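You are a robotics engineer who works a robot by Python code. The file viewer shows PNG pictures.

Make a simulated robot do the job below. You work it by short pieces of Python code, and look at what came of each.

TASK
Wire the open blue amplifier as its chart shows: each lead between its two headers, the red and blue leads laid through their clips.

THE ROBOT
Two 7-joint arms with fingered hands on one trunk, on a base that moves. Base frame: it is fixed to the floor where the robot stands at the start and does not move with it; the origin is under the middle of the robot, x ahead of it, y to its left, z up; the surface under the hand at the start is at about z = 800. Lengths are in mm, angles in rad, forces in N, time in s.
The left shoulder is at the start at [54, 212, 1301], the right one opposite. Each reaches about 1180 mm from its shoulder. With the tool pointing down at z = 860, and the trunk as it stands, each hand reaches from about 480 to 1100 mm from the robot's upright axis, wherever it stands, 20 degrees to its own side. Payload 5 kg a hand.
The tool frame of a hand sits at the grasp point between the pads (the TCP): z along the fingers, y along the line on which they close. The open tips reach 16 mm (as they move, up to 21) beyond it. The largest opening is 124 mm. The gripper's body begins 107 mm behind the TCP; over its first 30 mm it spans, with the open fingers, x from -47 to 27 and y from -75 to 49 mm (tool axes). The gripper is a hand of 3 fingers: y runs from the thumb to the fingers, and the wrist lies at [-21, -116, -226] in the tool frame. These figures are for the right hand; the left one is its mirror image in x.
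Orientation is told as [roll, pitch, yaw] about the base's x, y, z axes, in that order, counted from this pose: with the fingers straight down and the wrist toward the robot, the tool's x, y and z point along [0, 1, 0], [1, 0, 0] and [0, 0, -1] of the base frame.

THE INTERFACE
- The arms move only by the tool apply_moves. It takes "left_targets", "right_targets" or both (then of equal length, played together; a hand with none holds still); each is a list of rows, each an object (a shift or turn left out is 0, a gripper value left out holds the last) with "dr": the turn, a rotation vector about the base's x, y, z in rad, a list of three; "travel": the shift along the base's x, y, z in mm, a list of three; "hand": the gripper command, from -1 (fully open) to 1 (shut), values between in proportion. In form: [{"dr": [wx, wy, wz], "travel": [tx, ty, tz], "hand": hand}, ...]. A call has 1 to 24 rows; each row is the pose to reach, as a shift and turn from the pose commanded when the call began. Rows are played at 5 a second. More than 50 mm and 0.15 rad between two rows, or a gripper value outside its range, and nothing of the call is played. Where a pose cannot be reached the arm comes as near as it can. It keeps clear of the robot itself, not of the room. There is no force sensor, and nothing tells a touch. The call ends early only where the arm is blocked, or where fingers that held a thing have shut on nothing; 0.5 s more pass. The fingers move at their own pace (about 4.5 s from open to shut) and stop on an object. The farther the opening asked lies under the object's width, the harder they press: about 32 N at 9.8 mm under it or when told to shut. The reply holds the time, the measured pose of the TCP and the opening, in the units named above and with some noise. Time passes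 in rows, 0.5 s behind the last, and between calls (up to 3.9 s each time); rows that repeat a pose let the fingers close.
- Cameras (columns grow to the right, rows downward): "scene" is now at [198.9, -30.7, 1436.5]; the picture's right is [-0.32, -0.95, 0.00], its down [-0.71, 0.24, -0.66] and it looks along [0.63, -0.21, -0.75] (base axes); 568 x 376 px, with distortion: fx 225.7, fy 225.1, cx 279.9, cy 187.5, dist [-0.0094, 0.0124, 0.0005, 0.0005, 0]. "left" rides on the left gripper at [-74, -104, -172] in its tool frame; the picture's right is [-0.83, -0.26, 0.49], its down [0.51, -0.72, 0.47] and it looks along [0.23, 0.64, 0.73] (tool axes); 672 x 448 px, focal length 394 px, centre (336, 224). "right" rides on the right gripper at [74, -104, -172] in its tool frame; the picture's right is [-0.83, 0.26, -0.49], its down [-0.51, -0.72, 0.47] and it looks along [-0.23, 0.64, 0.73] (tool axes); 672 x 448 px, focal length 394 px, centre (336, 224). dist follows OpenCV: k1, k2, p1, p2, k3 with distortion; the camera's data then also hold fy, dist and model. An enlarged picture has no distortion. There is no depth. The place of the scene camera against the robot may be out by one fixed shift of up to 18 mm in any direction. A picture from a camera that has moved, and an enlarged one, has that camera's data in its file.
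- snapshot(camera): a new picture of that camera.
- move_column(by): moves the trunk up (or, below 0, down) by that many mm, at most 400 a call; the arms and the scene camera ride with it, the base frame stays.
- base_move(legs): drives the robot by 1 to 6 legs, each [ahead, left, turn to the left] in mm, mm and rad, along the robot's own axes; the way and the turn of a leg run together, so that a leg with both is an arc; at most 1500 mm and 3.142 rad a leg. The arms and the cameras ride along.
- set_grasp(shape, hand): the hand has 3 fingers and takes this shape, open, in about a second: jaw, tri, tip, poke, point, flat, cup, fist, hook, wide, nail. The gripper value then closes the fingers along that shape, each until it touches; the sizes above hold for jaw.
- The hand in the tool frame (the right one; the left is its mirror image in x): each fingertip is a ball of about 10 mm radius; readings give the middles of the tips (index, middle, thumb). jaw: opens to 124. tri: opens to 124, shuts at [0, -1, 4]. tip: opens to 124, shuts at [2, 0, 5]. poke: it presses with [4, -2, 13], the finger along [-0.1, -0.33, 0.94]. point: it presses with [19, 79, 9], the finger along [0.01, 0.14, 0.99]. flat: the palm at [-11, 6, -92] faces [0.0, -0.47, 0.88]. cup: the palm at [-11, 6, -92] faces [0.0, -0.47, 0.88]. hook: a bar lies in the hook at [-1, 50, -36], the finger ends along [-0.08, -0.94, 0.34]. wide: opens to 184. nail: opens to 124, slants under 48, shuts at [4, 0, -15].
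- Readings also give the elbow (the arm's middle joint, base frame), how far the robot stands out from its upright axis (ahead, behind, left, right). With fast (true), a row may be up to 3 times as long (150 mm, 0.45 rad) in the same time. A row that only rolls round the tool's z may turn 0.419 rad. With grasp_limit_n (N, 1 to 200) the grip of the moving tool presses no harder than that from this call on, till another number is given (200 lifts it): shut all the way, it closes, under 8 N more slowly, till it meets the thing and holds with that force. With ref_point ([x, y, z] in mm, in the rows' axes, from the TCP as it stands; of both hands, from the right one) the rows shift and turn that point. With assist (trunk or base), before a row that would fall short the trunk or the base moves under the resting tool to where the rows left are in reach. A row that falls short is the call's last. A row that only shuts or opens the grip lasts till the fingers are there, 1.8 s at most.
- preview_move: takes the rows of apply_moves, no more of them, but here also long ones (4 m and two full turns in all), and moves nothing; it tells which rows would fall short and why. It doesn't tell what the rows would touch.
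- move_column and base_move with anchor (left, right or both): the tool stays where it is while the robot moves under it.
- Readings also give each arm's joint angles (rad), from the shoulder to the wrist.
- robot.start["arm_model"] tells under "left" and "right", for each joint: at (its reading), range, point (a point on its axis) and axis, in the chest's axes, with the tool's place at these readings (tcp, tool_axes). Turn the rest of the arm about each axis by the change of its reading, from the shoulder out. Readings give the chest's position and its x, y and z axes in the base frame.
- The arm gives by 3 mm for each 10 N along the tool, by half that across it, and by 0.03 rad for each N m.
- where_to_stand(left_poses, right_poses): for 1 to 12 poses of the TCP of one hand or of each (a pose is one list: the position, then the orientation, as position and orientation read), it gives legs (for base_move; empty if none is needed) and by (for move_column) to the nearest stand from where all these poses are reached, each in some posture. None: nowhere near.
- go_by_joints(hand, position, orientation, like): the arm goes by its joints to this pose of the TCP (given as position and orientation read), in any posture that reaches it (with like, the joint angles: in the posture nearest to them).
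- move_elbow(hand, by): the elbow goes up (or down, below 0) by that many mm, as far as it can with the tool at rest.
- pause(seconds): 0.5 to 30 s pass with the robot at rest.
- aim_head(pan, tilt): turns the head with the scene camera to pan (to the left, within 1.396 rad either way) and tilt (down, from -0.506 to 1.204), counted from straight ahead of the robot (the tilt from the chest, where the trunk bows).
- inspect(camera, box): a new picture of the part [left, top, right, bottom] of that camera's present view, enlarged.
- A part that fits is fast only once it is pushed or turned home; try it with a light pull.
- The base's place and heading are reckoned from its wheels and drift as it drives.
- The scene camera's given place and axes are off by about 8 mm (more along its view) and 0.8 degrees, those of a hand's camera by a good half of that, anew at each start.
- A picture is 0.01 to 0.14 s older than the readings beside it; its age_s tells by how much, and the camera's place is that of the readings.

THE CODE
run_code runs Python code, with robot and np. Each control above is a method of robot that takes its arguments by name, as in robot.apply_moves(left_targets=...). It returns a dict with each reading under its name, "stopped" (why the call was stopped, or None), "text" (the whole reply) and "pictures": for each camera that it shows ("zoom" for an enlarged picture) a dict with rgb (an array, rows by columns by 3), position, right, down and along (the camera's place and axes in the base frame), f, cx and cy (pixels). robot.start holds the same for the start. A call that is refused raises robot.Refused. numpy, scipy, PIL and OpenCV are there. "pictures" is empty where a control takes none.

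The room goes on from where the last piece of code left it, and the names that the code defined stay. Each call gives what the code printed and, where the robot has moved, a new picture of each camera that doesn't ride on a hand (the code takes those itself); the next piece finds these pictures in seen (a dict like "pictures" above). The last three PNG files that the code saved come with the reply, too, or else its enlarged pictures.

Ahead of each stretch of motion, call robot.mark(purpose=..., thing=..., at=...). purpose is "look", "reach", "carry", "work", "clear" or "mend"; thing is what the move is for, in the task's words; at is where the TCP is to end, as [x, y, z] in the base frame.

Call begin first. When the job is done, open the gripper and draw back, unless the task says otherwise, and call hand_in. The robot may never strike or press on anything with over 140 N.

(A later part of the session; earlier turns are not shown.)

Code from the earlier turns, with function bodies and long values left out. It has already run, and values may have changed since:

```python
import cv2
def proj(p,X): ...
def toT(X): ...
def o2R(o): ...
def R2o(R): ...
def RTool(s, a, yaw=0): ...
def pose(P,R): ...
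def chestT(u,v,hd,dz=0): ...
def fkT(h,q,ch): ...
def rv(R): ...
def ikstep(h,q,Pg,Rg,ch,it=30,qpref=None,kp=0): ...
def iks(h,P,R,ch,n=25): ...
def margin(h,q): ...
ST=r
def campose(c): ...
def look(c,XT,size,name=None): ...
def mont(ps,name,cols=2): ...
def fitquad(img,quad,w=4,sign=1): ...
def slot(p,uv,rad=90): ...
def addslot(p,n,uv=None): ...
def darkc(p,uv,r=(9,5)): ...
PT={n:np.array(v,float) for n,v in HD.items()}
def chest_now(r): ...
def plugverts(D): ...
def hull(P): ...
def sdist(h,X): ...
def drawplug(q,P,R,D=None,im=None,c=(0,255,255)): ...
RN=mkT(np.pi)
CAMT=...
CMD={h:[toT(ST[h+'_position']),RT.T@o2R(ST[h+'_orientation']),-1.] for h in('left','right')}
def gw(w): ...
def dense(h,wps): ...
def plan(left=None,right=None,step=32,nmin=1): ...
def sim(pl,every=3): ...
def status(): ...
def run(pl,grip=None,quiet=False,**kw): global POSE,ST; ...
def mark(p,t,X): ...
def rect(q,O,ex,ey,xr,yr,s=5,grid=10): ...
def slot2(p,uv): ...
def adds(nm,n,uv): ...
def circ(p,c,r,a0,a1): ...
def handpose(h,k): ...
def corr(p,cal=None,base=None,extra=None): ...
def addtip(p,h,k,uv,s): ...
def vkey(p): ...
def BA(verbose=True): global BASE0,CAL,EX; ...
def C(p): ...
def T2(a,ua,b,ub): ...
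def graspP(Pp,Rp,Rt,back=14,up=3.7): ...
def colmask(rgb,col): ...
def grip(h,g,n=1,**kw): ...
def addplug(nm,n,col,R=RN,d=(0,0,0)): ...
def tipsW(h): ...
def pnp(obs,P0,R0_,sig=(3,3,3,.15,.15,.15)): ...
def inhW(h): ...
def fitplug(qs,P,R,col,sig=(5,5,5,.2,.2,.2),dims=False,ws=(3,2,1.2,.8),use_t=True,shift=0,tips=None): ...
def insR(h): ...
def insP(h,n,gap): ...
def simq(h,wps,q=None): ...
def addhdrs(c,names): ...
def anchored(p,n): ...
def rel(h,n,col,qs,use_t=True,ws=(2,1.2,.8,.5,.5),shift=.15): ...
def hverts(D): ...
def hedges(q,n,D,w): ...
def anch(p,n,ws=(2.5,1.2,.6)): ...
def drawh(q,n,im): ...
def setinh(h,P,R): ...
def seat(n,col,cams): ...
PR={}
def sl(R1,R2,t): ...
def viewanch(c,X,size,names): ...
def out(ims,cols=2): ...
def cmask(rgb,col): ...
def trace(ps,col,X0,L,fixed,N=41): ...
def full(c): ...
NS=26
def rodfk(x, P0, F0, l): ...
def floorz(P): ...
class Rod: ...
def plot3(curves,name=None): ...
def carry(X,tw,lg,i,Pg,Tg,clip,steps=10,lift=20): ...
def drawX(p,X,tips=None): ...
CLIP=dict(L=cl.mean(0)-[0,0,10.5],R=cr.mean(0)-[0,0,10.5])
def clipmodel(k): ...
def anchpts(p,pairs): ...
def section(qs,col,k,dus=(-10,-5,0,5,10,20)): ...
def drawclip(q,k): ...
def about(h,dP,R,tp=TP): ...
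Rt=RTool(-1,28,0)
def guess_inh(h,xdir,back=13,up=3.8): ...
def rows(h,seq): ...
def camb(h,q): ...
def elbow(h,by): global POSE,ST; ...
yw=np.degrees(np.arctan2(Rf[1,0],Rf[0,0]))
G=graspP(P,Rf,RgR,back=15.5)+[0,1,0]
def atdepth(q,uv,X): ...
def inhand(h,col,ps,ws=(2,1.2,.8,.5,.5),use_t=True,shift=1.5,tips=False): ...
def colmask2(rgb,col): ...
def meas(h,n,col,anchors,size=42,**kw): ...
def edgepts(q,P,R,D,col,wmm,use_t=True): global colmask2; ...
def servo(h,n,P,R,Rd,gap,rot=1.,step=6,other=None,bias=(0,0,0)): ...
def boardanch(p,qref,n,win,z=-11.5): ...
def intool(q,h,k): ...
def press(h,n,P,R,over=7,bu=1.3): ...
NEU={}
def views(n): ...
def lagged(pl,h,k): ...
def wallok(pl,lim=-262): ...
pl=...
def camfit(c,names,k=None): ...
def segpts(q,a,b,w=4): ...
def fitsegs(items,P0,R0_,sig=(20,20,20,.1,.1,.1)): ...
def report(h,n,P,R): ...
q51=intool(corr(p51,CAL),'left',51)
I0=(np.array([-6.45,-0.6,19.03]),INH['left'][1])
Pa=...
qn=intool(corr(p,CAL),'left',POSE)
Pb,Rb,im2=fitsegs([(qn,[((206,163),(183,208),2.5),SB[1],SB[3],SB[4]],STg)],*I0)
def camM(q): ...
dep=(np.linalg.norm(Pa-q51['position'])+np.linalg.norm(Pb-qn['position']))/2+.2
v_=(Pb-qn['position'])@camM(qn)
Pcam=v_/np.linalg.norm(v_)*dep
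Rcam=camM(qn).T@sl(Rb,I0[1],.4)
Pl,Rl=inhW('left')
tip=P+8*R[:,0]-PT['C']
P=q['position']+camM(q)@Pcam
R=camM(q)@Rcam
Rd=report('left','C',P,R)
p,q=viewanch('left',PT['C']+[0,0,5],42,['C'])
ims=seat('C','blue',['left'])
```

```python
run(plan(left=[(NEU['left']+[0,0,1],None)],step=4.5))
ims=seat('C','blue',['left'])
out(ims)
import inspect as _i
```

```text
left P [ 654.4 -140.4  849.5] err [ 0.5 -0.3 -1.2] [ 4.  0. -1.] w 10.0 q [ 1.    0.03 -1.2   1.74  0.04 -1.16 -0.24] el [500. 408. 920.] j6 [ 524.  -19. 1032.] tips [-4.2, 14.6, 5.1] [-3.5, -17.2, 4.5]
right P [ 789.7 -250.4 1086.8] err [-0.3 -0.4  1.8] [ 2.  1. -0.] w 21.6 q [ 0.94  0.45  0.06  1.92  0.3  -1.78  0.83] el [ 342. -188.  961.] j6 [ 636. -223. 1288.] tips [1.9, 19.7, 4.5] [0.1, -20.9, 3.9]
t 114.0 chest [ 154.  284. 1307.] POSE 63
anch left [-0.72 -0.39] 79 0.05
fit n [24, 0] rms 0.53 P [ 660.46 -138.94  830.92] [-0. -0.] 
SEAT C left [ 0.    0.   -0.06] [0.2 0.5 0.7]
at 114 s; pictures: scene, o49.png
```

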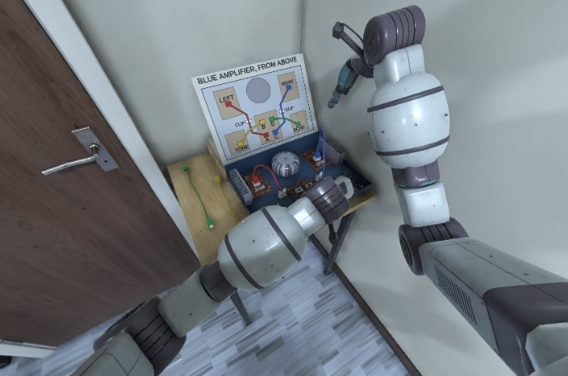

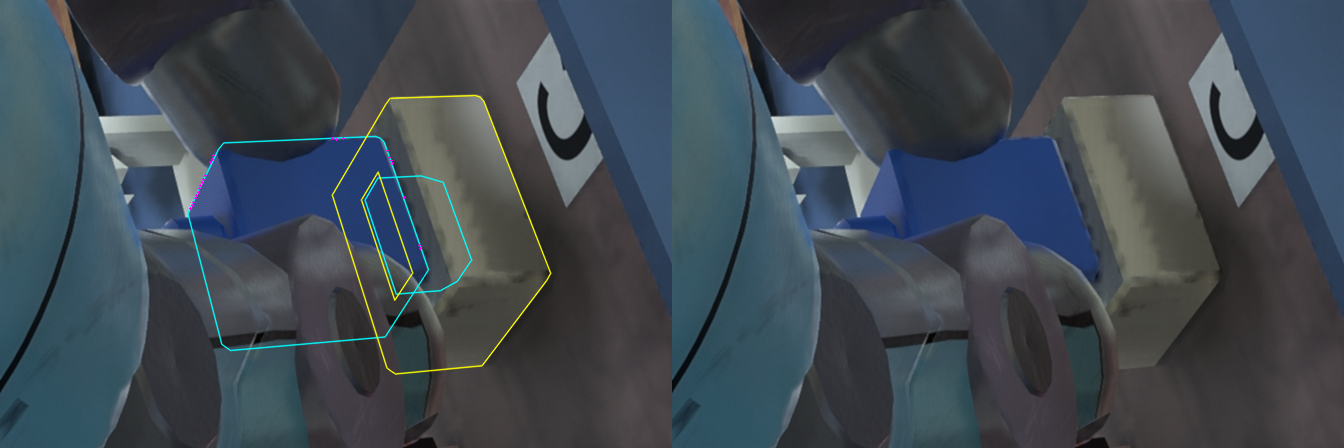

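```python
mark('clear','blue lead',NEU['left']+[-35,0,45])
run(plan(left=[(NEU['left']+[0,0,-1],None)],nmin=4),grip={'left':gw(21)})
ims=seat('C','blue',['left'])
out(ims)
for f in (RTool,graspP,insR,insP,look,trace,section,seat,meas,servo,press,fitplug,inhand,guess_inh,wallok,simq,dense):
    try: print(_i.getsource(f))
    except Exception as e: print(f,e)
print(CMD['left'][1].round(2))
print([ (j['range']) for j in robot.start['arm_model']['left']['joints']] if 'joints' in robot.start['arm_model']['left'] else robot.start['arm_model']['left'])
```

```text
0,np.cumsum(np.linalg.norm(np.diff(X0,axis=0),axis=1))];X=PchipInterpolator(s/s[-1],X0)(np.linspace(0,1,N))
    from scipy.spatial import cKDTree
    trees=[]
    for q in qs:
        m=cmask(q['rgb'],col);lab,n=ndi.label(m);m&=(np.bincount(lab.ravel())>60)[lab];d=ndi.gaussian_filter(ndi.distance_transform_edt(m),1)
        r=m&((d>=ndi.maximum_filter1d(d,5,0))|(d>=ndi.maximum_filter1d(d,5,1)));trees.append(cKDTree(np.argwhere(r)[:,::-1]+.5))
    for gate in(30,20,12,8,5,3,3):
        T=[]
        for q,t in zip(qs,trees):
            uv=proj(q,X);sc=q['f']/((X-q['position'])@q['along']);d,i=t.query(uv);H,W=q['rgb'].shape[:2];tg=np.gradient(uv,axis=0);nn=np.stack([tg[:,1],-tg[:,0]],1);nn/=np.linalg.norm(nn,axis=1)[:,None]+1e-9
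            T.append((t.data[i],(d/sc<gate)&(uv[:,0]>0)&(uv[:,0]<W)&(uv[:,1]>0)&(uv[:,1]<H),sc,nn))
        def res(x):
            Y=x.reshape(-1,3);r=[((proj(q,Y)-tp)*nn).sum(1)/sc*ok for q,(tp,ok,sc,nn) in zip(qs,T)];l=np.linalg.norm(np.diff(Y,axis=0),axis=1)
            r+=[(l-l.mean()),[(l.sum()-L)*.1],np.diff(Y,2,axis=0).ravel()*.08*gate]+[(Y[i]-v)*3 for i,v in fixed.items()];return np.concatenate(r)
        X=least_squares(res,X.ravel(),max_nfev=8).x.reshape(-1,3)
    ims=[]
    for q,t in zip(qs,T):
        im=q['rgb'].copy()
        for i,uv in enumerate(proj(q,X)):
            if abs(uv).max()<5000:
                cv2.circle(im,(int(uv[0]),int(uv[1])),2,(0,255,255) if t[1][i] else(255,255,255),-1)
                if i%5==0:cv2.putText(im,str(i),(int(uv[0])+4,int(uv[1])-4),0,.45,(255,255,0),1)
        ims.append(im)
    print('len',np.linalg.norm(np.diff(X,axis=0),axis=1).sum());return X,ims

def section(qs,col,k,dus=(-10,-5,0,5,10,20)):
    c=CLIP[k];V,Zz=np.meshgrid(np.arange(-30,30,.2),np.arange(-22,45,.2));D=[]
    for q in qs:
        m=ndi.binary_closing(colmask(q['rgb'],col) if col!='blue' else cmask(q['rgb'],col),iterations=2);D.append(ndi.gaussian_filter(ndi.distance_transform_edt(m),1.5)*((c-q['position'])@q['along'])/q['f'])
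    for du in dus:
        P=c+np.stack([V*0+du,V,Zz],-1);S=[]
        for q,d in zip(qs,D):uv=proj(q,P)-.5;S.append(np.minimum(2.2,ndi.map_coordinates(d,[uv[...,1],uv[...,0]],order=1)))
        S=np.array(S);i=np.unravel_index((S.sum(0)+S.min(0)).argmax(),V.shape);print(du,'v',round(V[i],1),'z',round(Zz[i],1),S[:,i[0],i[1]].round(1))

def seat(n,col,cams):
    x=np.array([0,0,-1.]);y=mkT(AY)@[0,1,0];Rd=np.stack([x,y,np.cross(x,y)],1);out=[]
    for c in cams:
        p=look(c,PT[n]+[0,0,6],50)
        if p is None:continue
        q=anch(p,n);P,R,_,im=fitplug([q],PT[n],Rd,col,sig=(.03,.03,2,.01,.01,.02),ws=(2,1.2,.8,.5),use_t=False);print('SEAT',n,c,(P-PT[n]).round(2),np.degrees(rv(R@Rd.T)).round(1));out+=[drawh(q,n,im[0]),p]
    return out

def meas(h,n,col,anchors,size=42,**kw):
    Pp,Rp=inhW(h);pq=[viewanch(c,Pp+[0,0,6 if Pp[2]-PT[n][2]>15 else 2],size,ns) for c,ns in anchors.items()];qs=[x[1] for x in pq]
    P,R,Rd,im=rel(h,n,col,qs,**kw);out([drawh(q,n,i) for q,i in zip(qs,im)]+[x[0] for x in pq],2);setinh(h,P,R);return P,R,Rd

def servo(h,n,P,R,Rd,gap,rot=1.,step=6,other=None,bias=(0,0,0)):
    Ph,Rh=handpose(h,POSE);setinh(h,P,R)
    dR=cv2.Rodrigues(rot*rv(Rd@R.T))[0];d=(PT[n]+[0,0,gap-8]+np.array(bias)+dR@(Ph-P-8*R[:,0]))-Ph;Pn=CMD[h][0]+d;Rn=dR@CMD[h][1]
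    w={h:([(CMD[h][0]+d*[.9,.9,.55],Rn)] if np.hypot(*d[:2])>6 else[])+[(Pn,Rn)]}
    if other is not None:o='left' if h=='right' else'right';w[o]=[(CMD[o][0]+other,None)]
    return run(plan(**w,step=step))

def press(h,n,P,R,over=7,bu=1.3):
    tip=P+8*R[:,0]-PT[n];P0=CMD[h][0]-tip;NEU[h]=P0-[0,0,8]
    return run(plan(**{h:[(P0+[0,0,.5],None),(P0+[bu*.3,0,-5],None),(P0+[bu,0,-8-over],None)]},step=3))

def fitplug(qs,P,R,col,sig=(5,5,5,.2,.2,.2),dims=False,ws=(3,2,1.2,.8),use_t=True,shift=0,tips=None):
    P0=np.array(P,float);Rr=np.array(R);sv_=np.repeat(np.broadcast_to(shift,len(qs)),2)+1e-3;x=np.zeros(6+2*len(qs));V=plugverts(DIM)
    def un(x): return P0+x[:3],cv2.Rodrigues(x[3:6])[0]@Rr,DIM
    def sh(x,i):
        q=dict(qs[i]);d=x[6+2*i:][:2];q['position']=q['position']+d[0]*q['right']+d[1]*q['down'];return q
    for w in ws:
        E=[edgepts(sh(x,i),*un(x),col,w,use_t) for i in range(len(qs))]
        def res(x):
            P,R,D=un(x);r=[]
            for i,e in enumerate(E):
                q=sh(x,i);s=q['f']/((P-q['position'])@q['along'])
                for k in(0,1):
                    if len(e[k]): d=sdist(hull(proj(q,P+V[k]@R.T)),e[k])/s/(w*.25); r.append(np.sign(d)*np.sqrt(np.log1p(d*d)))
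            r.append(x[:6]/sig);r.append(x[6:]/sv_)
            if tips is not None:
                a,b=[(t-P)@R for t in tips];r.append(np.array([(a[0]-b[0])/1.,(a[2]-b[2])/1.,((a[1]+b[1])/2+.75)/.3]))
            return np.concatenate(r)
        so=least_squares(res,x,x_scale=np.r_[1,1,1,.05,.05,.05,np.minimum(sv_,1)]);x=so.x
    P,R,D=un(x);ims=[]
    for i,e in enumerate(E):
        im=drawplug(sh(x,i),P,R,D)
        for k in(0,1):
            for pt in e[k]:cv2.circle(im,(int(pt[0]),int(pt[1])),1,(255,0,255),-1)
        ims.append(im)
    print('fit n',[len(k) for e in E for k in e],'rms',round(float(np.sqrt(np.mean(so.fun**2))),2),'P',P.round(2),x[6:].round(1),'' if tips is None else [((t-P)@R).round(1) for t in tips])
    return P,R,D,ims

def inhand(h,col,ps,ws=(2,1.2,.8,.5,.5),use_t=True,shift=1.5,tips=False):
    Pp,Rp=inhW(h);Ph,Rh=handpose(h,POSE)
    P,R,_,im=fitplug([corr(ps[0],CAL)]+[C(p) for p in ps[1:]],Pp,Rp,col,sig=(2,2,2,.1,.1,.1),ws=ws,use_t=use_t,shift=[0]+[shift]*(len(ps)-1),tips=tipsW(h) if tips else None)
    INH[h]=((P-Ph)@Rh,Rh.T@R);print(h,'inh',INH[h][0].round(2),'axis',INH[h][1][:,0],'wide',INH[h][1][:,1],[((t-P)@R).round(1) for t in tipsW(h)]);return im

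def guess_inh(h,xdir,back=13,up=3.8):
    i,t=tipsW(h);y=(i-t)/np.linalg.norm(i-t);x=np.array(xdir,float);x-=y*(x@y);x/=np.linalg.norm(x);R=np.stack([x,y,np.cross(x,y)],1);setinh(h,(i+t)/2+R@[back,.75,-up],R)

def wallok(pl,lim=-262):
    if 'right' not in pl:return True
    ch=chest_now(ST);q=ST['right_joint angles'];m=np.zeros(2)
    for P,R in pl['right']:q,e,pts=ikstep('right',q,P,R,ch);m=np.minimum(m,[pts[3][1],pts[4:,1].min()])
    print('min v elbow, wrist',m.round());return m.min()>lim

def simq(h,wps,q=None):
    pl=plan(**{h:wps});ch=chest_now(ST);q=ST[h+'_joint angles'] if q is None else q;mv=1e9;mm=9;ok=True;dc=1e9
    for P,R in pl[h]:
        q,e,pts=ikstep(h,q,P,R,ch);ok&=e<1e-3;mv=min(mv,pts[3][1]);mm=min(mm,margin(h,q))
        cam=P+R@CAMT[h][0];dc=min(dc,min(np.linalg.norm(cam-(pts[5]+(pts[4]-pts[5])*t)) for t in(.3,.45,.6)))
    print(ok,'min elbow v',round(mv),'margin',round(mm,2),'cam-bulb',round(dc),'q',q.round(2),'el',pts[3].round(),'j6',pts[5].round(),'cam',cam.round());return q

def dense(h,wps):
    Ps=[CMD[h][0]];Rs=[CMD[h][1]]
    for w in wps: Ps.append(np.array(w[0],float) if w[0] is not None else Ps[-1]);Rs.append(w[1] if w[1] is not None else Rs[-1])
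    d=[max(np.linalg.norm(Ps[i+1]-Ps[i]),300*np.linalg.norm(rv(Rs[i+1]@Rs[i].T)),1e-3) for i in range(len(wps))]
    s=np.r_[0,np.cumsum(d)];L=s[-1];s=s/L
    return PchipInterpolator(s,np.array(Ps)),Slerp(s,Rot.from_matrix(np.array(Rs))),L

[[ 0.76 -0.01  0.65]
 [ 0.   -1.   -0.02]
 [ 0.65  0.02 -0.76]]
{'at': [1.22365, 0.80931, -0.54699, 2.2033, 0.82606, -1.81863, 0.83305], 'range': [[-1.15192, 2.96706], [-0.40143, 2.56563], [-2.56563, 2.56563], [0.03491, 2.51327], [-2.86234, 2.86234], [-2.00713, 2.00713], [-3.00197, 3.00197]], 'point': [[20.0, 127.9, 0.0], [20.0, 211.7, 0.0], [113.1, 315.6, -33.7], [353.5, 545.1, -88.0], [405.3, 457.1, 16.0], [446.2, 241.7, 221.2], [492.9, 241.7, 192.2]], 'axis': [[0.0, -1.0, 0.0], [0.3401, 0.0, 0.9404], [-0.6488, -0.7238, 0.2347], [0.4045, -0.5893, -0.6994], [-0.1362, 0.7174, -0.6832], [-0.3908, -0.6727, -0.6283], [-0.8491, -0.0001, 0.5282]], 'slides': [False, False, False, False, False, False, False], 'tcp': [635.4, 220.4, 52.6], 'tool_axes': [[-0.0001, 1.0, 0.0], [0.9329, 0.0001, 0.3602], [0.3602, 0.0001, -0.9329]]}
at 116 s; pictures: scene, o50.png
```

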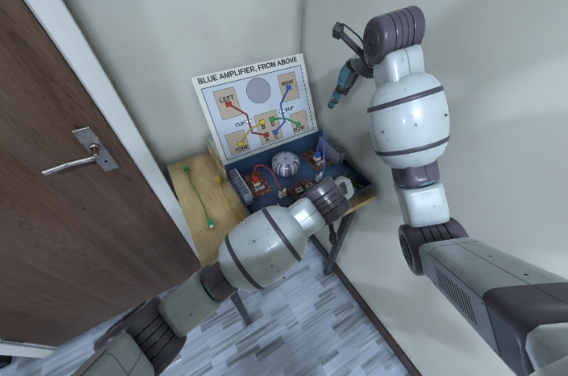

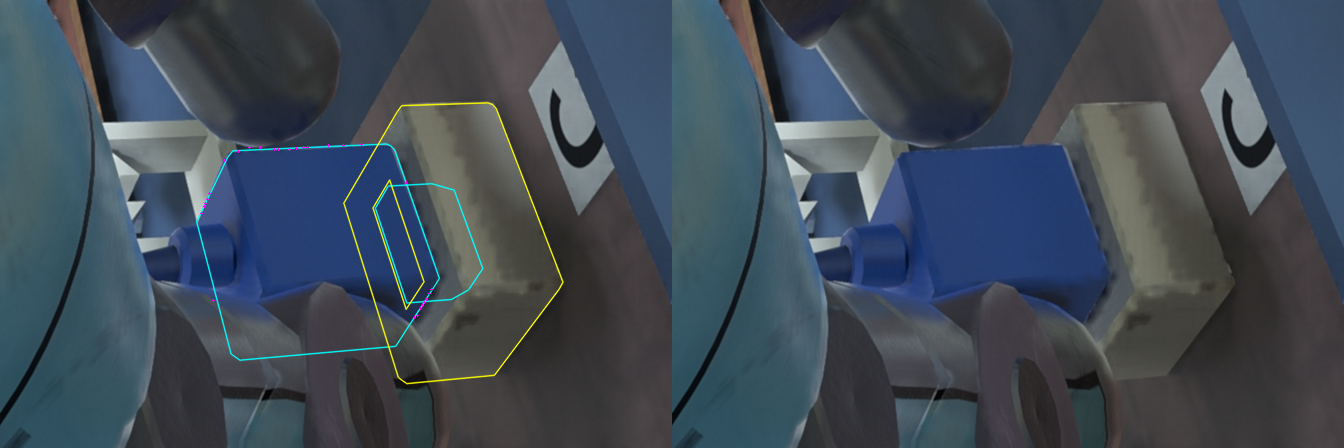

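```python
status()
print({k:np.round(v,1) for k,v in PT.items() if k.startswith('P_')})
P0,R0=CMD['left'][:2]
def chain(h,wps,q=None):
    pl=plan(**{h:wps});ch=chest_now(ST);q=ST[h+'_joint angles'] if q is None else q;ok=True
    for P,R in pl[h]:
        q,e,pts=ikstep(h,q,P,R,ch);ok&=e<1e-3
    print(ok,q.round(2),[p.round().tolist() for p in pts[3:]],'cam',(P+R@CAMT[h][0]).round());return q
for t in(-20,-30,-40,-48,-55):
    print(t,end=' ');chain('left',[(P0+[-40,0,50],None),((620,-60,970),None),((720,170,950),RTool(-1,t*.7,0)),((770,216,812),RTool(-1,t,0))])
out([full('right'),look('scene',np.array([900,350,950]),600)])
```

```text
left P [ 653.5 -140.   849. ] err [-0.5  0.1  0.3] [ 2. -1. -2.] w 19.4 q [ 1.    0.03 -1.2   1.73  0.04 -1.16 -0.24] el [498. 406. 920.] j6 [ 524.  -20. 1031.] tips [-1.6, 19.8, 5.8] [-0.4, -20.5, 4.4]
right P [ 789.8 -250.1 1086.5] err [-0.2 -0.1  1.5] [ 0.  1. -2.] w 21.6 q [ 0.94  0.45  0.06  1.92  0.3  -1.78  0.83] el [ 342. -188.  961.] j6 [ 636. -223. 1288.] tips [1.9, 19.7, 4.5] [0.1, -20.9, 3.9]
t 116.1 chest [ 154.  284. 1307.] POSE 64
{'P_gn': array([756.7, 216.2, 807.2]), 'P_rn': array([660.7, 257.5, 807. ]), 'P_rf': array([933.6, 247.1, 807.1]), 'P_bn': array([664.1, 183.6, 807. ]), 'P_yn': array([629.4, 138.1, 807. ]), 'P_bf': array([749.6, 182.1, 806.9])}
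-20 True [ 0.95  0.39 -0.54  1.49  1.3  -1.58 -0.68] [[517.0, 592.0, 940.0], [641.0, 516.0, 945.0], [867.0, 332.0, 1017.0], [852.0, 299.0, 975.0]] cam [759. 320. 999.]
-30 True [ 0.99  0.34 -0.52  1.34  1.38 -1.68 -0.66] [[530.0, 568.0, 945.0], [659.0, 501.0, 941.0], [901.0, 332.0, 997.0], [879.0, 299.0, 959.0]] cam [792. 320. 998.]
-40 True [ 1.02  0.29 -0.5   1.19  1.44 -1.77 -0.63] [[543.0, 543.0, 952.0], [675.0, 485.0, 937.0], [931.0, 332.0, 971.0], [903.0, 299.0, 937.0]] cam [824. 320. 991.]
-48 True [ 1.06  0.26 -0.49  1.06  1.49 -1.84 -0.62] [[553.0, 524.0, 960.0], [687.0, 472.0, 934.0], [952.0, 332.0, 947.0], [919.0, 299.0, 918.0]] cam [848. 320. 982.]
-55 True [ 1.09  0.23 -0.48  0.94  1.53 -1.9  -0.61] [[562.0, 507.0, 968.0], [696.0, 461.0, 932.0], [967.0, 332.0, 924.0], [931.0, 299.0, 899.0]] cam [868. 320. 971.]
at 116 s; pictures: o51.png
```

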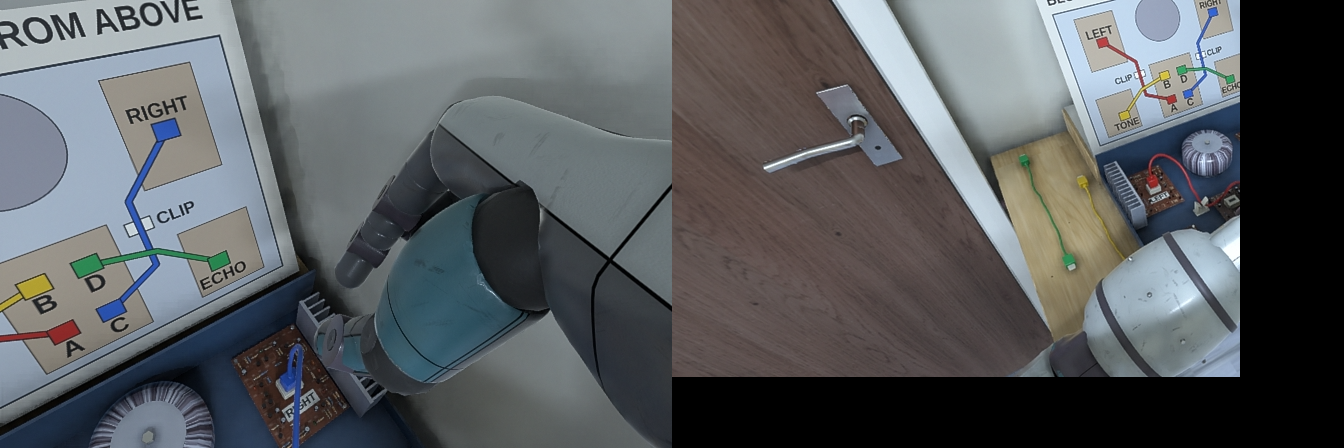

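```python
print(PR.keys(), PR['P_gn'].round(3))
yw=np.degrees(np.arctan2(-PR['P_gn'][1,0],-PR['P_gn'][0,0]));print(yw)
Rt=RTool(-1,-25,yw);G=graspP(PT['P_gn'],PR['P_gn'],Rt,back=13.5);print(G)
pl=plan(left=[(P0+[-12,0,13],None),(P0+[-50,0,58],None),((600,-60,960),None),((720,160,930),RTool(-1,-12,yw)),(G+[0,0,36],Rt)])
sim(pl,4)
mark('reach','green lead',G)
run(pl,grip={'left':(gw(33),8)})
pL=look('left',np.array([740,-170,900]),300);pS=look('scene',np.array([740,-170,900]),330)
out([pL,pS,full('left'),full('right')],2)
```

```text
Traceback (most recent call last):
  File "code105", line 1, in <module>
    print(PR.keys(), PR['P_gn'].round(3))
                     ~~^^^^^^^^
KeyError: 'P_gn'
at 116 s; pictures: none, as the robot has not moved
```

```python
p=look('scene',PT['P_gn']+[12,0,0],70)
P,R,_,im=fitplug([C(p)],PT['P_gn'],RN,'green',sig=(5,5,.01,.001,.001,.2))
print(P,np.degrees(np.arctan2(-R[1,0],-R[0,0])))
out([im[0],p])
```

```text
fit n [127, 88] rms 0.4 P [756.63 216.04 807.15] [-0. -0.] 
[756.633 216.04  807.152] -0.1676264885096545
at 116 s; pictures: o52.png
```

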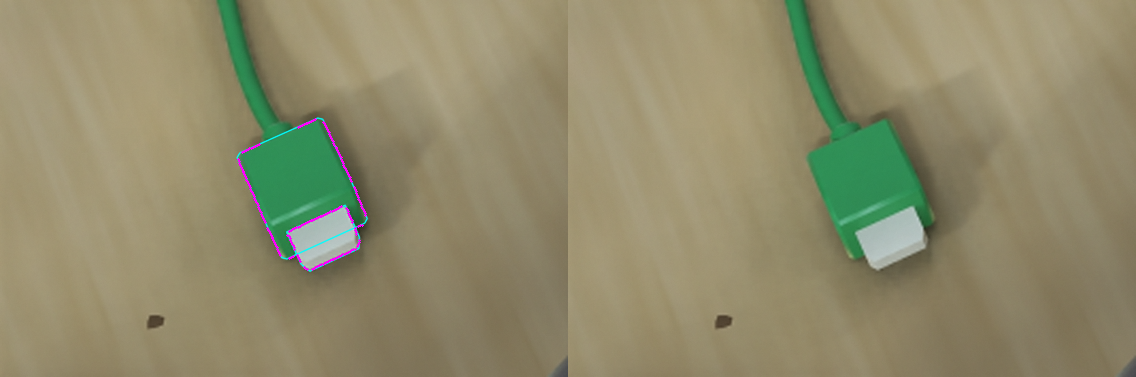

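```python
PT['P_gn']=P;PR['P_gn']=R
Rt=RTool(-1,-25,0);G=graspP(PT['P_gn'],PR['P_gn'],Rt,back=13.5);print(G)
pl=plan(left=[(P0+[-12,0,13],None),(P0+[-50,0,58],None),((600,-60,960),None),((720,160,930),RTool(-1,-12,0)),(G+[0,0,36],Rt)])
sim(pl,4)
mark('reach','green lead',G)
run(pl,grip={'left':(gw(33),8)})
pL=look('left',np.array([740,-170,900]),300);pS=look('scene',np.array([740,-170,900]),330)
out([pL,pS,full('left'),full('right')],2)
```

```text
[771.824 216.    814.47 ]
left 18
  3 ok [ 602. -125.  930.] [ 1.01  0.   -1.19  1.93  0.04 -1.38 -0.23] el [500. 395. 924.] j6 [ 472.   -5. 1113.] cam [ 434.  -18. 1010.]
  7 ok [614.   1. 958.] [ 0.98  0.2  -0.98  2.15  0.4  -1.51 -0.26] el [513. 490. 923.] j6 [ 532.  120. 1167.] cam [ 471.  108. 1076.]
  11 ok [685. 114. 943.] [ 0.98  0.35 -0.66  1.98  1.   -1.56 -0.36] el [524. 567. 941.] j6 [ 703.  231. 1168.] cam [ 608.  219. 1113.]
  15 ok [752. 197. 888.] [ 0.99  0.39 -0.54  1.61  1.33 -1.65 -0.52] el [532. 589. 953.] j6 [ 850.  313. 1092.] cam [ 742.  301. 1075.]
  17 ok [772. 216. 850.] [ 1.    0.38 -0.53  1.46  1.37 -1.66 -0.61] el [535. 585. 954.] j6 [ 886.  332. 1046.] cam [ 777.  320. 1038.]
every row is in reach
left fingertips at the last pose, as now bent (base frame): [[789.0, -69.0, 846.0], [835.0, -59.0, 897.0], [805.0, -31.0, 847.0]]
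left P [774.8 216.6 847.9] err [ 2.9  0.6 -2.6] [-1159.  -545. -1117.] w 29.2 q [ 1.01  0.39 -0.55  1.45  1.39 -1.64 -0.61] el [537. 588. 957.] j6 [ 889.  334. 1043.] tips [-1.8, 25.8, 6.3] [0.5, -27.0, 4.4]
right P [ 789.8 -250.  1086.7] err [-0.2 -0.   1.7] [  357.  -407. -1610.] w 21.6 q [ 0.94  0.45  0.06  1.92  0.3  -1.78  0.83] el [ 342. -188.  961.] j6 [ 636. -223. 1288.] tips [1.9, 19.7, 4.5] [0.1, -20.9, 3.9]
t 120.2 chest [ 154.  284. 1308.] POSE 65
at 120 s; pictures: scene, o53.png
```

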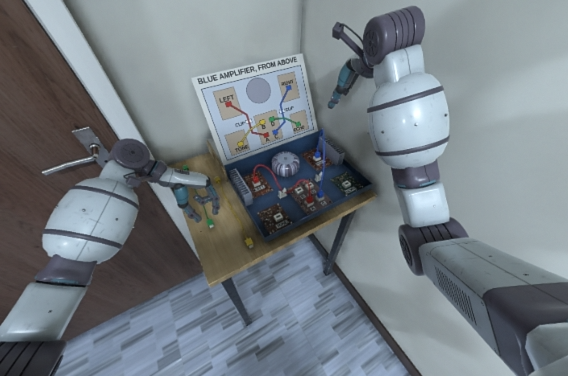

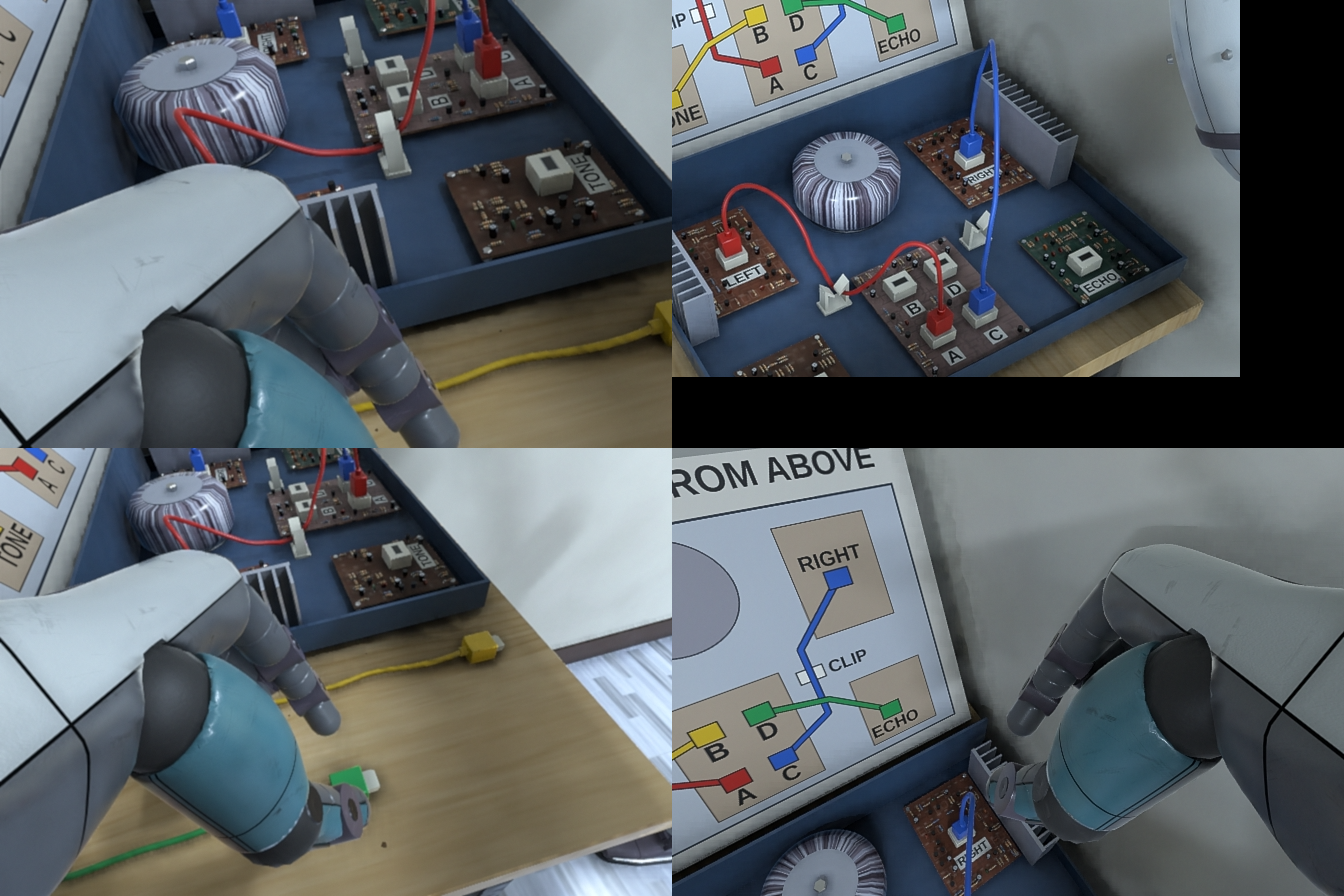

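```python
import types
for k,f in list(globals().items()):
    if isinstance(f,types.FunctionType):
        def names(c):
            s=set(c.co_names)
            for x in c.co_consts:
                if isinstance(x,types.CodeType): s|=names(x)
            return s
        u=names(f.__code__)&{'R0','P0','G','Rt','P','R','pl','p','chain','t','f'}
        if u and f.__globals__ is globals(): print(k,u)
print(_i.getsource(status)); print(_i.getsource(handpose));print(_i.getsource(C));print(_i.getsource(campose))
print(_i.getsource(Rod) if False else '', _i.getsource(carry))
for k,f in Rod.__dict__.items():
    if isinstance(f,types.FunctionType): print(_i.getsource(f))
```

```text
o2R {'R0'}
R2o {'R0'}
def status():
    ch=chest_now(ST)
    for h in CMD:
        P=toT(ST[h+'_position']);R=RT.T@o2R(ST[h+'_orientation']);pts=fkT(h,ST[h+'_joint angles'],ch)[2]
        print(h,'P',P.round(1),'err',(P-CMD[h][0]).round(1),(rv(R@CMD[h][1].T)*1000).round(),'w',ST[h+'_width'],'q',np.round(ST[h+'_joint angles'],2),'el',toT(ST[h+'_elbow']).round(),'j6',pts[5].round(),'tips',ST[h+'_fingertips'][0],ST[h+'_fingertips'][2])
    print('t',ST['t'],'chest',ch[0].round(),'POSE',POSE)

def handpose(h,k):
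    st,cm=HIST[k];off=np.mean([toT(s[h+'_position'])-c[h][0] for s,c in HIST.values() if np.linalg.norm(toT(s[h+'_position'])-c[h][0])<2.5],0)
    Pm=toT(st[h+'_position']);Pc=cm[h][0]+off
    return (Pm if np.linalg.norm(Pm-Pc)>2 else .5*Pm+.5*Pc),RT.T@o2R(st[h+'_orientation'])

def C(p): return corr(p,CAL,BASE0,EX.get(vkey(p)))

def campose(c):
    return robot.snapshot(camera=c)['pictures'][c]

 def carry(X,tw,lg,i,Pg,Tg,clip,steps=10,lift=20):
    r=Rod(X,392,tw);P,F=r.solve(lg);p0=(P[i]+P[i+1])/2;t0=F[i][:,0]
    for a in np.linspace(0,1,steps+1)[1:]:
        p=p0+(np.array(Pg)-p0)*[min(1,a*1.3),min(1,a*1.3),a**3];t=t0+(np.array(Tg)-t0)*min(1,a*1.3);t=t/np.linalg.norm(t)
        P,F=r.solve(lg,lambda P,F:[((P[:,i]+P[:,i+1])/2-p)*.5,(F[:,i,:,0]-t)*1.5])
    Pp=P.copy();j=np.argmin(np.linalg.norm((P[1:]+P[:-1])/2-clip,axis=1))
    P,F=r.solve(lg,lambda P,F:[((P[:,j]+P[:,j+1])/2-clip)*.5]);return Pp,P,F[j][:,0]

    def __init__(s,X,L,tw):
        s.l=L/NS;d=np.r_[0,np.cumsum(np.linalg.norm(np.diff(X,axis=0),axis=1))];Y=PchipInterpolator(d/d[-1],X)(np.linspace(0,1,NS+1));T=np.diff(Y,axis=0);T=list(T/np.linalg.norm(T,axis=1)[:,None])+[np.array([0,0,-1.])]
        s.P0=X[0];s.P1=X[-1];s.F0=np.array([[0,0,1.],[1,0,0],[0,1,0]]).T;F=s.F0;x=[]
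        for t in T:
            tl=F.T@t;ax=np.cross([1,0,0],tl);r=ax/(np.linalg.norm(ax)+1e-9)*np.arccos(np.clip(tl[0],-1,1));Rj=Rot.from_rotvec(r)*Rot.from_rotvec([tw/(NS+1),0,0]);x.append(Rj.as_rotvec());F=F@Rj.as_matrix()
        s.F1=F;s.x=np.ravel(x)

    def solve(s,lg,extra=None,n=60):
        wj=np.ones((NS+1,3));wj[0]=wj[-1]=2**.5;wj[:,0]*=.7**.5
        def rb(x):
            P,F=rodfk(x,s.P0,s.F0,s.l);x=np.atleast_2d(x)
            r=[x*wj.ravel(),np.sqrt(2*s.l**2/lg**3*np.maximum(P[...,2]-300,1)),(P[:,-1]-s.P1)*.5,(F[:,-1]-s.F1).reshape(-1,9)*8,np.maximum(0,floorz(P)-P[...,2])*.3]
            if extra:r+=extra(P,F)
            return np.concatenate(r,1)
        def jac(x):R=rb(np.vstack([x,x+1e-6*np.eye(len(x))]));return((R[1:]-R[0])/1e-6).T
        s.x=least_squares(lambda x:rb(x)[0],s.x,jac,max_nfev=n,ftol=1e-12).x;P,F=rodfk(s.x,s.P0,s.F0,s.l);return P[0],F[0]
at 120 s; pictures: none, as the robot has not moved
```

```python
R0=np.array([[0,1,0],[1,0,0],[0,0,-1.]]).T
status()
e0=PT['RIGHT']+[0,0,25];e1=PT['C']+[0,0,25]
a=np.linspace(0,np.pi,21);X0=e0+(e1-e0)*((1-np.cos(a))/2)[:,None]+np.sin(a)[:,None]*[0,0,145]
rd=Rod(X0,392,0);Xm,Fm=rd.solve(70);print(NS,Xm.round())
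pS=look('scene',np.array([745,-195,925]),240);pR=look('right',np.array([790,-225,930]),240)
Xb,ims=trace([pS,pR],'blue',Xm,392,{0:e0,-1:e1})
print(Xb.round());out(ims)
```

```text
left P [774.8 216.6 847.9] err [ 2.9  0.6 -2.6] [-6.  2. -0.] w 29.2 q [ 1.01  0.39 -0.55  1.45  1.39 -1.64 -0.61] el [537. 588. 957.] j6 [ 889.  334. 1043.] tips [-1.8, 25.8, 6.3] [0.5, -27.0, 4.4]
right P [ 789.8 -250.  1086.7] err [-0.2 -0.   1.7] [ 0.  1. -3.] w 21.6 q [ 0.94  0.45  0.06  1.92  0.3  -1.78  0.83] el [ 342. -188.  961.] j6 [ 636. -223. 1288.] tips [1.9, 19.7, 4.5] [0.1, -20.9, 3.9]
t 120.2 chest [ 154.  284. 1308.] POSE 65
26 [[ 829. -254.  856.]
 [ 826. -257.  870.]
 [ 817. -264.  881.]
 [ 806. -273.  885.]
 [ 794. -282.  884.]
 [ 782. -289.  878.]
 [ 770. -295.  871.]
 [ 759. -300.  862.]
 [ 748. -303.  852.]
 [ 736. -303.  843.]
 [ 724. -302.  835.]
 [ 710. -299.  828.]
 [ 697. -293.  824.]
 [ 684. -285.  822.]
 [ 672. -276.  824.]
 [ 662. -266.  828.]
 [ 654. -255.  835.]
 [ 648. -244.  843.]
 [ 645. -233.  852.]
 [ 643. -221.  862.]
 [ 643. -209.  871.]
 [ 645. -196.  878.]
 [ 648. -182.  883.]
 [ 651. -167.  885.]
 [ 656. -154.  881.]
 [ 659. -143.  870.]
 [ 660. -139.  856.]]
len 386.96647597632
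[[ 829. -254.  856.]
 [ 829. -252.  865.]
 [ 829. -251.  875.]
 [ 828. -249.  884.]
 [ 826. -247.  893.]
 [ 824. -245.  903.]
 [ 821. -243.  911.]
 [ 815. -238.  917.]
 [ 808. -232.  918.]
 [ 799. -230.  918.]
 [ 789. -229.  920.]
 [ 781. -224.  922.]
 [ 774. -218.  925.]
 [ 767. -212.  928.]
 [ 762. -205.  931.]
 [ 758. -196.  934.]
 [ 755. -188.  937.]
 [ 751. -179.  940.]
 [ 746. -172.  943.]
 [ 740. -165.  947.]
 [ 731. -161.  950.]
 [ 724. -155.  952.]
 [ 715. -151.  954.]
 [ 707. -149.  957.]
 [ 698. -148.  961.]
 [ 688. -147.  963.]
 [ 679. -145.  965.]
 [ 670. -141.  964.]
 [ 663. -135.  960.]
 [ 657. -130.  954.]
 [ 653. -126.  947.]
 [ 650. -123.  938.]
 [ 648. -121.  929.]
 [ 647. -120.  919.]
 [ 648. -121.  909.]
 [ 649. -122.  900.]
 [ 650. -125.  891.]
 [ 653. -128.  882.]
 [ 655. -132.  873.]
 [ 658. -135.  864.]
 [ 660. -139.  856.]]
at 120 s; pictures: o54.png
```

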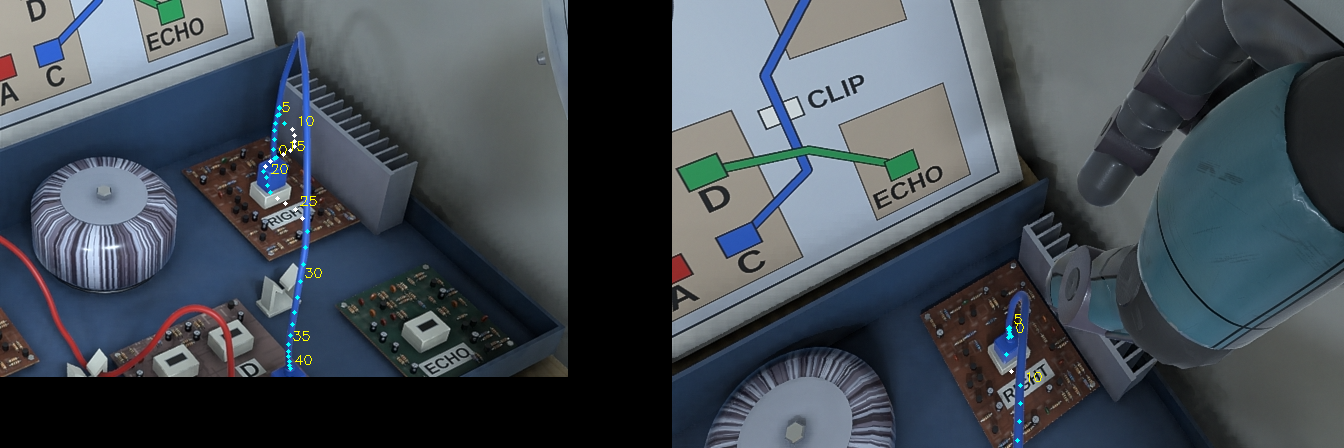

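```python
def nowpose(h):
    p=robot.snapshot(camera=h)['pictures'][h];return toT(p['position'])-CMD[h][1]@CAMT[h][0]
print(nowpose('left')-CMD['left'][0],nowpose('right')-CMD['right'][0])
pS=look('scene',np.array([735,-190,905]),270);pL=look('left',np.array([740,-170,900]),300)
for lg in (300,120,100,90):
    rd=Rod(X0,392,0);Xm,Fm=rd.solve(lg);print(lg,Xm[13].round(),Xm[:,2].max())
rd=Rod(X0,392,0);Xm,Fm=rd.solve(120)
Xb,ims=trace([pS,pR,pL],'blue',Xm,392,{0:e0,-1:e1})
print(Xb[::2].round())
for q,im in zip([pS,pR],ims):
    for uv in proj(C(q),Xm):cv2.circle(im,(int(uv[0]),int(uv[1])),1,(255,0,0),-1)
out(ims,2)
```

```text
[ 2.415  2.402 -1.429] [-0.147  1.541  2.403]
300 [ 745. -196.  998.] 998.3287695652367
120 [ 745. -196.  998.] 997.5421873322517
100 [ 745. -196.  997.] 996.8424385746598
90 [ 745. -196.  996.] 996.1478023026513
len 391.37059763675416
[[ 829. -254.  856.]
 [ 830. -251.  875.]
 [ 830. -251.  895.]
 [ 830. -251.  914.]
 [ 827. -250.  934.]
 [ 821. -248.  952.]
 [ 811. -243.  968.]
 [ 799. -233.  979.]
 [ 786. -223.  990.]
 [ 771. -212.  995.]
 [ 755. -200.  996.]
 [ 739. -189.  993.]
 [ 724. -179.  986.]
 [ 709. -171.  976.]
 [ 697. -163.  963.]
 [ 687. -156.  948.]
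 [ 678. -151.  931.]
 [ 673. -146.  913.]
 [ 669. -142.  894.]
 [ 665. -139.  875.]
 [ 661. -139.  856.]]
at 120 s; pictures: o55.png
```

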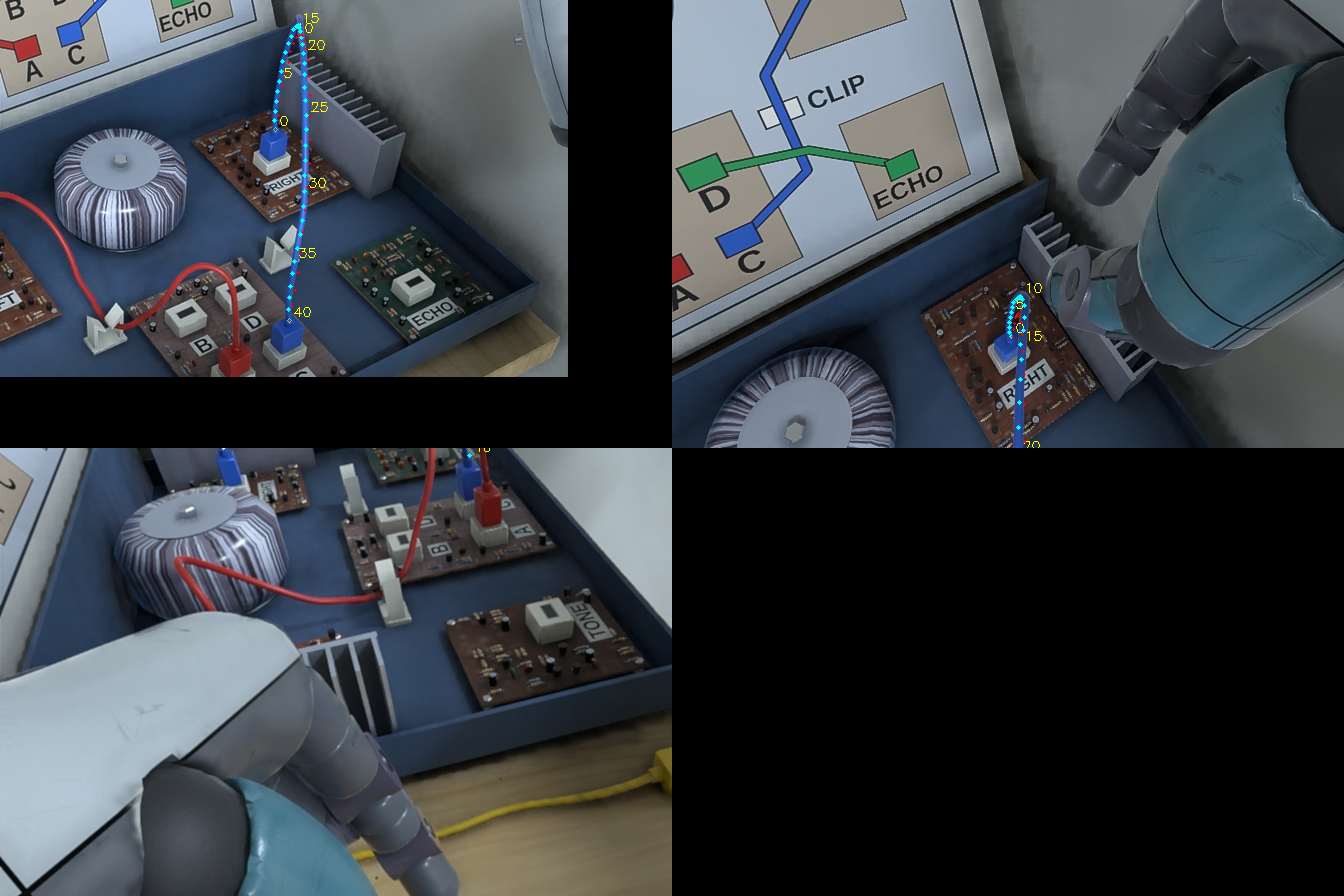

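```python
RES={}
for i in (14,16,17):
    Pp,Pf,T=carry(Xb,0,85,i,CLIP['R']+[-22,0,-5],[1,0,0],CLIP['R']+[0,0,-2.5])
    RES[i]=(Pp,Pf);print(i,(i+.5)*392/26,'tangent',T.round(2));print(Pf[::2].round().tolist())
pS2=look('scene',np.array([745,-40,870]),200);pL2=look('left',np.array([745,-40,870]),200)
r0=PT['LEFT']+[0,0,25];r1=PT['A']+[0,0,25]
Xr,ims=trace([pS2,pL2],'red',np.array([r0,[830,10,895],[815,-15,900],[785,-30,860],CLIP['L']+[0,0,-2],[725,-58,850],[710,-75,890],[680,-100,905],[662,-97,880],r1]),392,{0:r0,-1:r1})
print(Xr[::2].round().tolist());out(ims)
```

```text
14 218.6153846153846 tangent [0.05 0.84 0.54]
[[829.0, -254.0, 856.0], [820.0, -261.0, 883.0], [796.0, -275.0, 894.0], [770.0, -286.0, 885.0], [750.0, -285.0, 863.0], [738.0, -272.0, 839.0], [735.0, -247.0, 823.0], [737.0, -217.0, 821.0], [740.0, -190.0, 834.0], [736.0, -171.0, 856.0], [723.0, -158.0, 880.0], [698.0, -147.0, 893.0], [671.0, -141.0, 883.0], [661.0, -139.0, 856.0]]
16 248.76923076923077 tangent [-0.32  0.8   0.51]
[[829.0, -254.0, 856.0], [824.0, -262.0, 884.0], [806.0, -281.0, 899.0], [783.0, -299.0, 895.0], [762.0, -305.0, 876.0], [748.0, -296.0, 851.0], [744.0, -275.0, 831.0], [745.0, -246.0, 821.0], [744.0, -216.0, 821.0], [737.0, -190.0, 833.0], [722.0, -174.0, 854.0], [702.0, -161.0, 873.0], [677.0, -148.0, 878.0], [661.0, -139.0, 856.0]]
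17 263.84615384615387 tangent [-0.55  0.71  0.44]
[[829.0, -254.0, 856.0], [825.0, -262.0, 884.0], [811.0, -283.0, 901.0], [791.0, -304.0, 899.0], [770.0, -315.0, 880.0], [757.0, -308.0, 854.0], [752.0, -287.0, 833.0], [752.0, -260.0, 822.0], [752.0, -230.0, 820.0], [743.0, -202.0, 826.0], [725.0, -182.0, 841.0], [704.0, -168.0, 857.0], [681.0, -153.0, 869.0], [661.0, -139.0, 856.0]]
len 387.049359903472
[[832.0, 16.0, 856.0], [839.0, 16.0, 874.0], [846.0, 3.0, 886.0], [848.0, -15.0, 884.0], [844.0, -31.0, 873.0], [833.0, -41.0, 861.0], [820.0, -46.0, 848.0], [805.0, -49.0, 835.0], [788.0, -47.0, 826.0], [769.0, -47.0, 822.0], [750.0, -45.0, 823.0], [733.0, -49.0, 831.0], [722.0, -56.0, 845.0], [713.0, -61.0, 861.0], [705.0, -64.0, 879.0], [701.0, -70.0, 897.0], [694.0, -81.0, 911.0], [680.0, -92.0, 910.0], [670.0, -95.0, 894.0], [664.0, -95.0, 875.0], [661.0, -95.0, 856.0]]
at 120 s; pictures: o56.png
```

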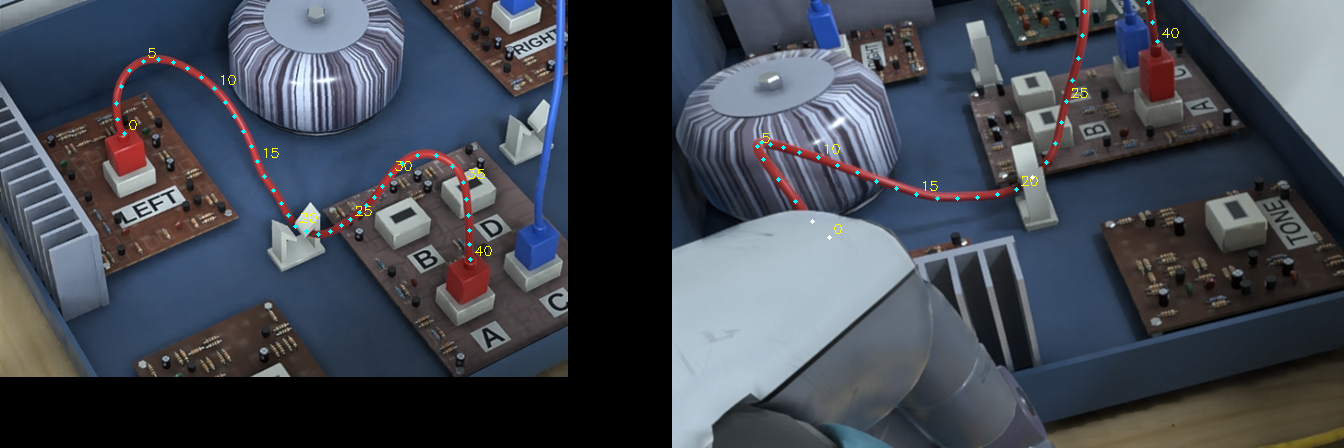

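```python
for i in (14,15,16,17):
    Pp,Pf,T=carry(Xb,0,85,i,CLIP['R']+[-22,0,-5],[-1,0,0],CLIP['R']+[0,0,-2.5])
    RES[i]=(Pp,Pf);print(i,(i+.5)*392/26,'tangent',T.round(2))
    j=np.argmin(abs(Pp[8:i+1,0]-CLIP['R'][0]))+8;print('  held',(Pp[j-1:j+3]-CLIP['R']).round(1).tolist())
out([plot3([RES[i][0] for i in RES]),plot3([RES[i][1] for i in RES]+[Xr]),look('scene',CLIP['R'],60),look('scene',CLIP['L'],60)],2)
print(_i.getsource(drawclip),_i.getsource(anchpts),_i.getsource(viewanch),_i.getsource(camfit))
```

```text
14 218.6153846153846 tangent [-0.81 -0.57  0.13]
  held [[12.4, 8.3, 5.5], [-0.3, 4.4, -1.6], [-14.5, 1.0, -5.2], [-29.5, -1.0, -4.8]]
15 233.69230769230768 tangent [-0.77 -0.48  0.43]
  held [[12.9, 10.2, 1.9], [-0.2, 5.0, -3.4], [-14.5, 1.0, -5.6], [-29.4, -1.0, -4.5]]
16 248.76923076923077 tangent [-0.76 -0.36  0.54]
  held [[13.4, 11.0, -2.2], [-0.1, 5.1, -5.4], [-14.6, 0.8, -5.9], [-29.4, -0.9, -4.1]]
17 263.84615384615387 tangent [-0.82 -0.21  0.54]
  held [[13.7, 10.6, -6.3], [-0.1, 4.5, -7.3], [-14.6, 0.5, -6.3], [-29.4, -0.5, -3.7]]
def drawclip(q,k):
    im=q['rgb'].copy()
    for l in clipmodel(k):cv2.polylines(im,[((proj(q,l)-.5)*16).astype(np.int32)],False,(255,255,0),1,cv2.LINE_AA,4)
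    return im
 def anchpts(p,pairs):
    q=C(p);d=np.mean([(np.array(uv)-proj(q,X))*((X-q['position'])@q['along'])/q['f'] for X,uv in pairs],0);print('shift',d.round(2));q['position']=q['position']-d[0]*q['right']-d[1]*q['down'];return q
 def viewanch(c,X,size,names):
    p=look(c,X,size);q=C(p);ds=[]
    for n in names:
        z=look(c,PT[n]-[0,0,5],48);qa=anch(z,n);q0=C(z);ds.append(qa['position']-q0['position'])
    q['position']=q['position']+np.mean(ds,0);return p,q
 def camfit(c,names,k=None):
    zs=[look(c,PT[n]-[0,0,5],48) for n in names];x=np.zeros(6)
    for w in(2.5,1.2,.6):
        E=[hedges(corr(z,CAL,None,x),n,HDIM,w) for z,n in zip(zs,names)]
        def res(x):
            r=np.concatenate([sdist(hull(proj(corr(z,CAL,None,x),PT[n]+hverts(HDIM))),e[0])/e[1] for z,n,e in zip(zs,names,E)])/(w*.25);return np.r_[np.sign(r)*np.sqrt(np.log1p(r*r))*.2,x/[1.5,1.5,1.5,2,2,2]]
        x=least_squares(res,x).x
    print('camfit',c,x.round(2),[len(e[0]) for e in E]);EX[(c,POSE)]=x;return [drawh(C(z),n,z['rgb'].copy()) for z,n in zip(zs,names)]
at 120 s; pictures: none, as the robot has not moved
```

```python
out([plot3([RES[i][0] for i in RES]),plot3([RES[i][1] for i in RES]+[Xr])],1)
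out([look('scene',CLIP['R'],60),look('scene',CLIP['L'],60)],2)
```

```text
at 120 s; pictures: o58.png, o59.png
```

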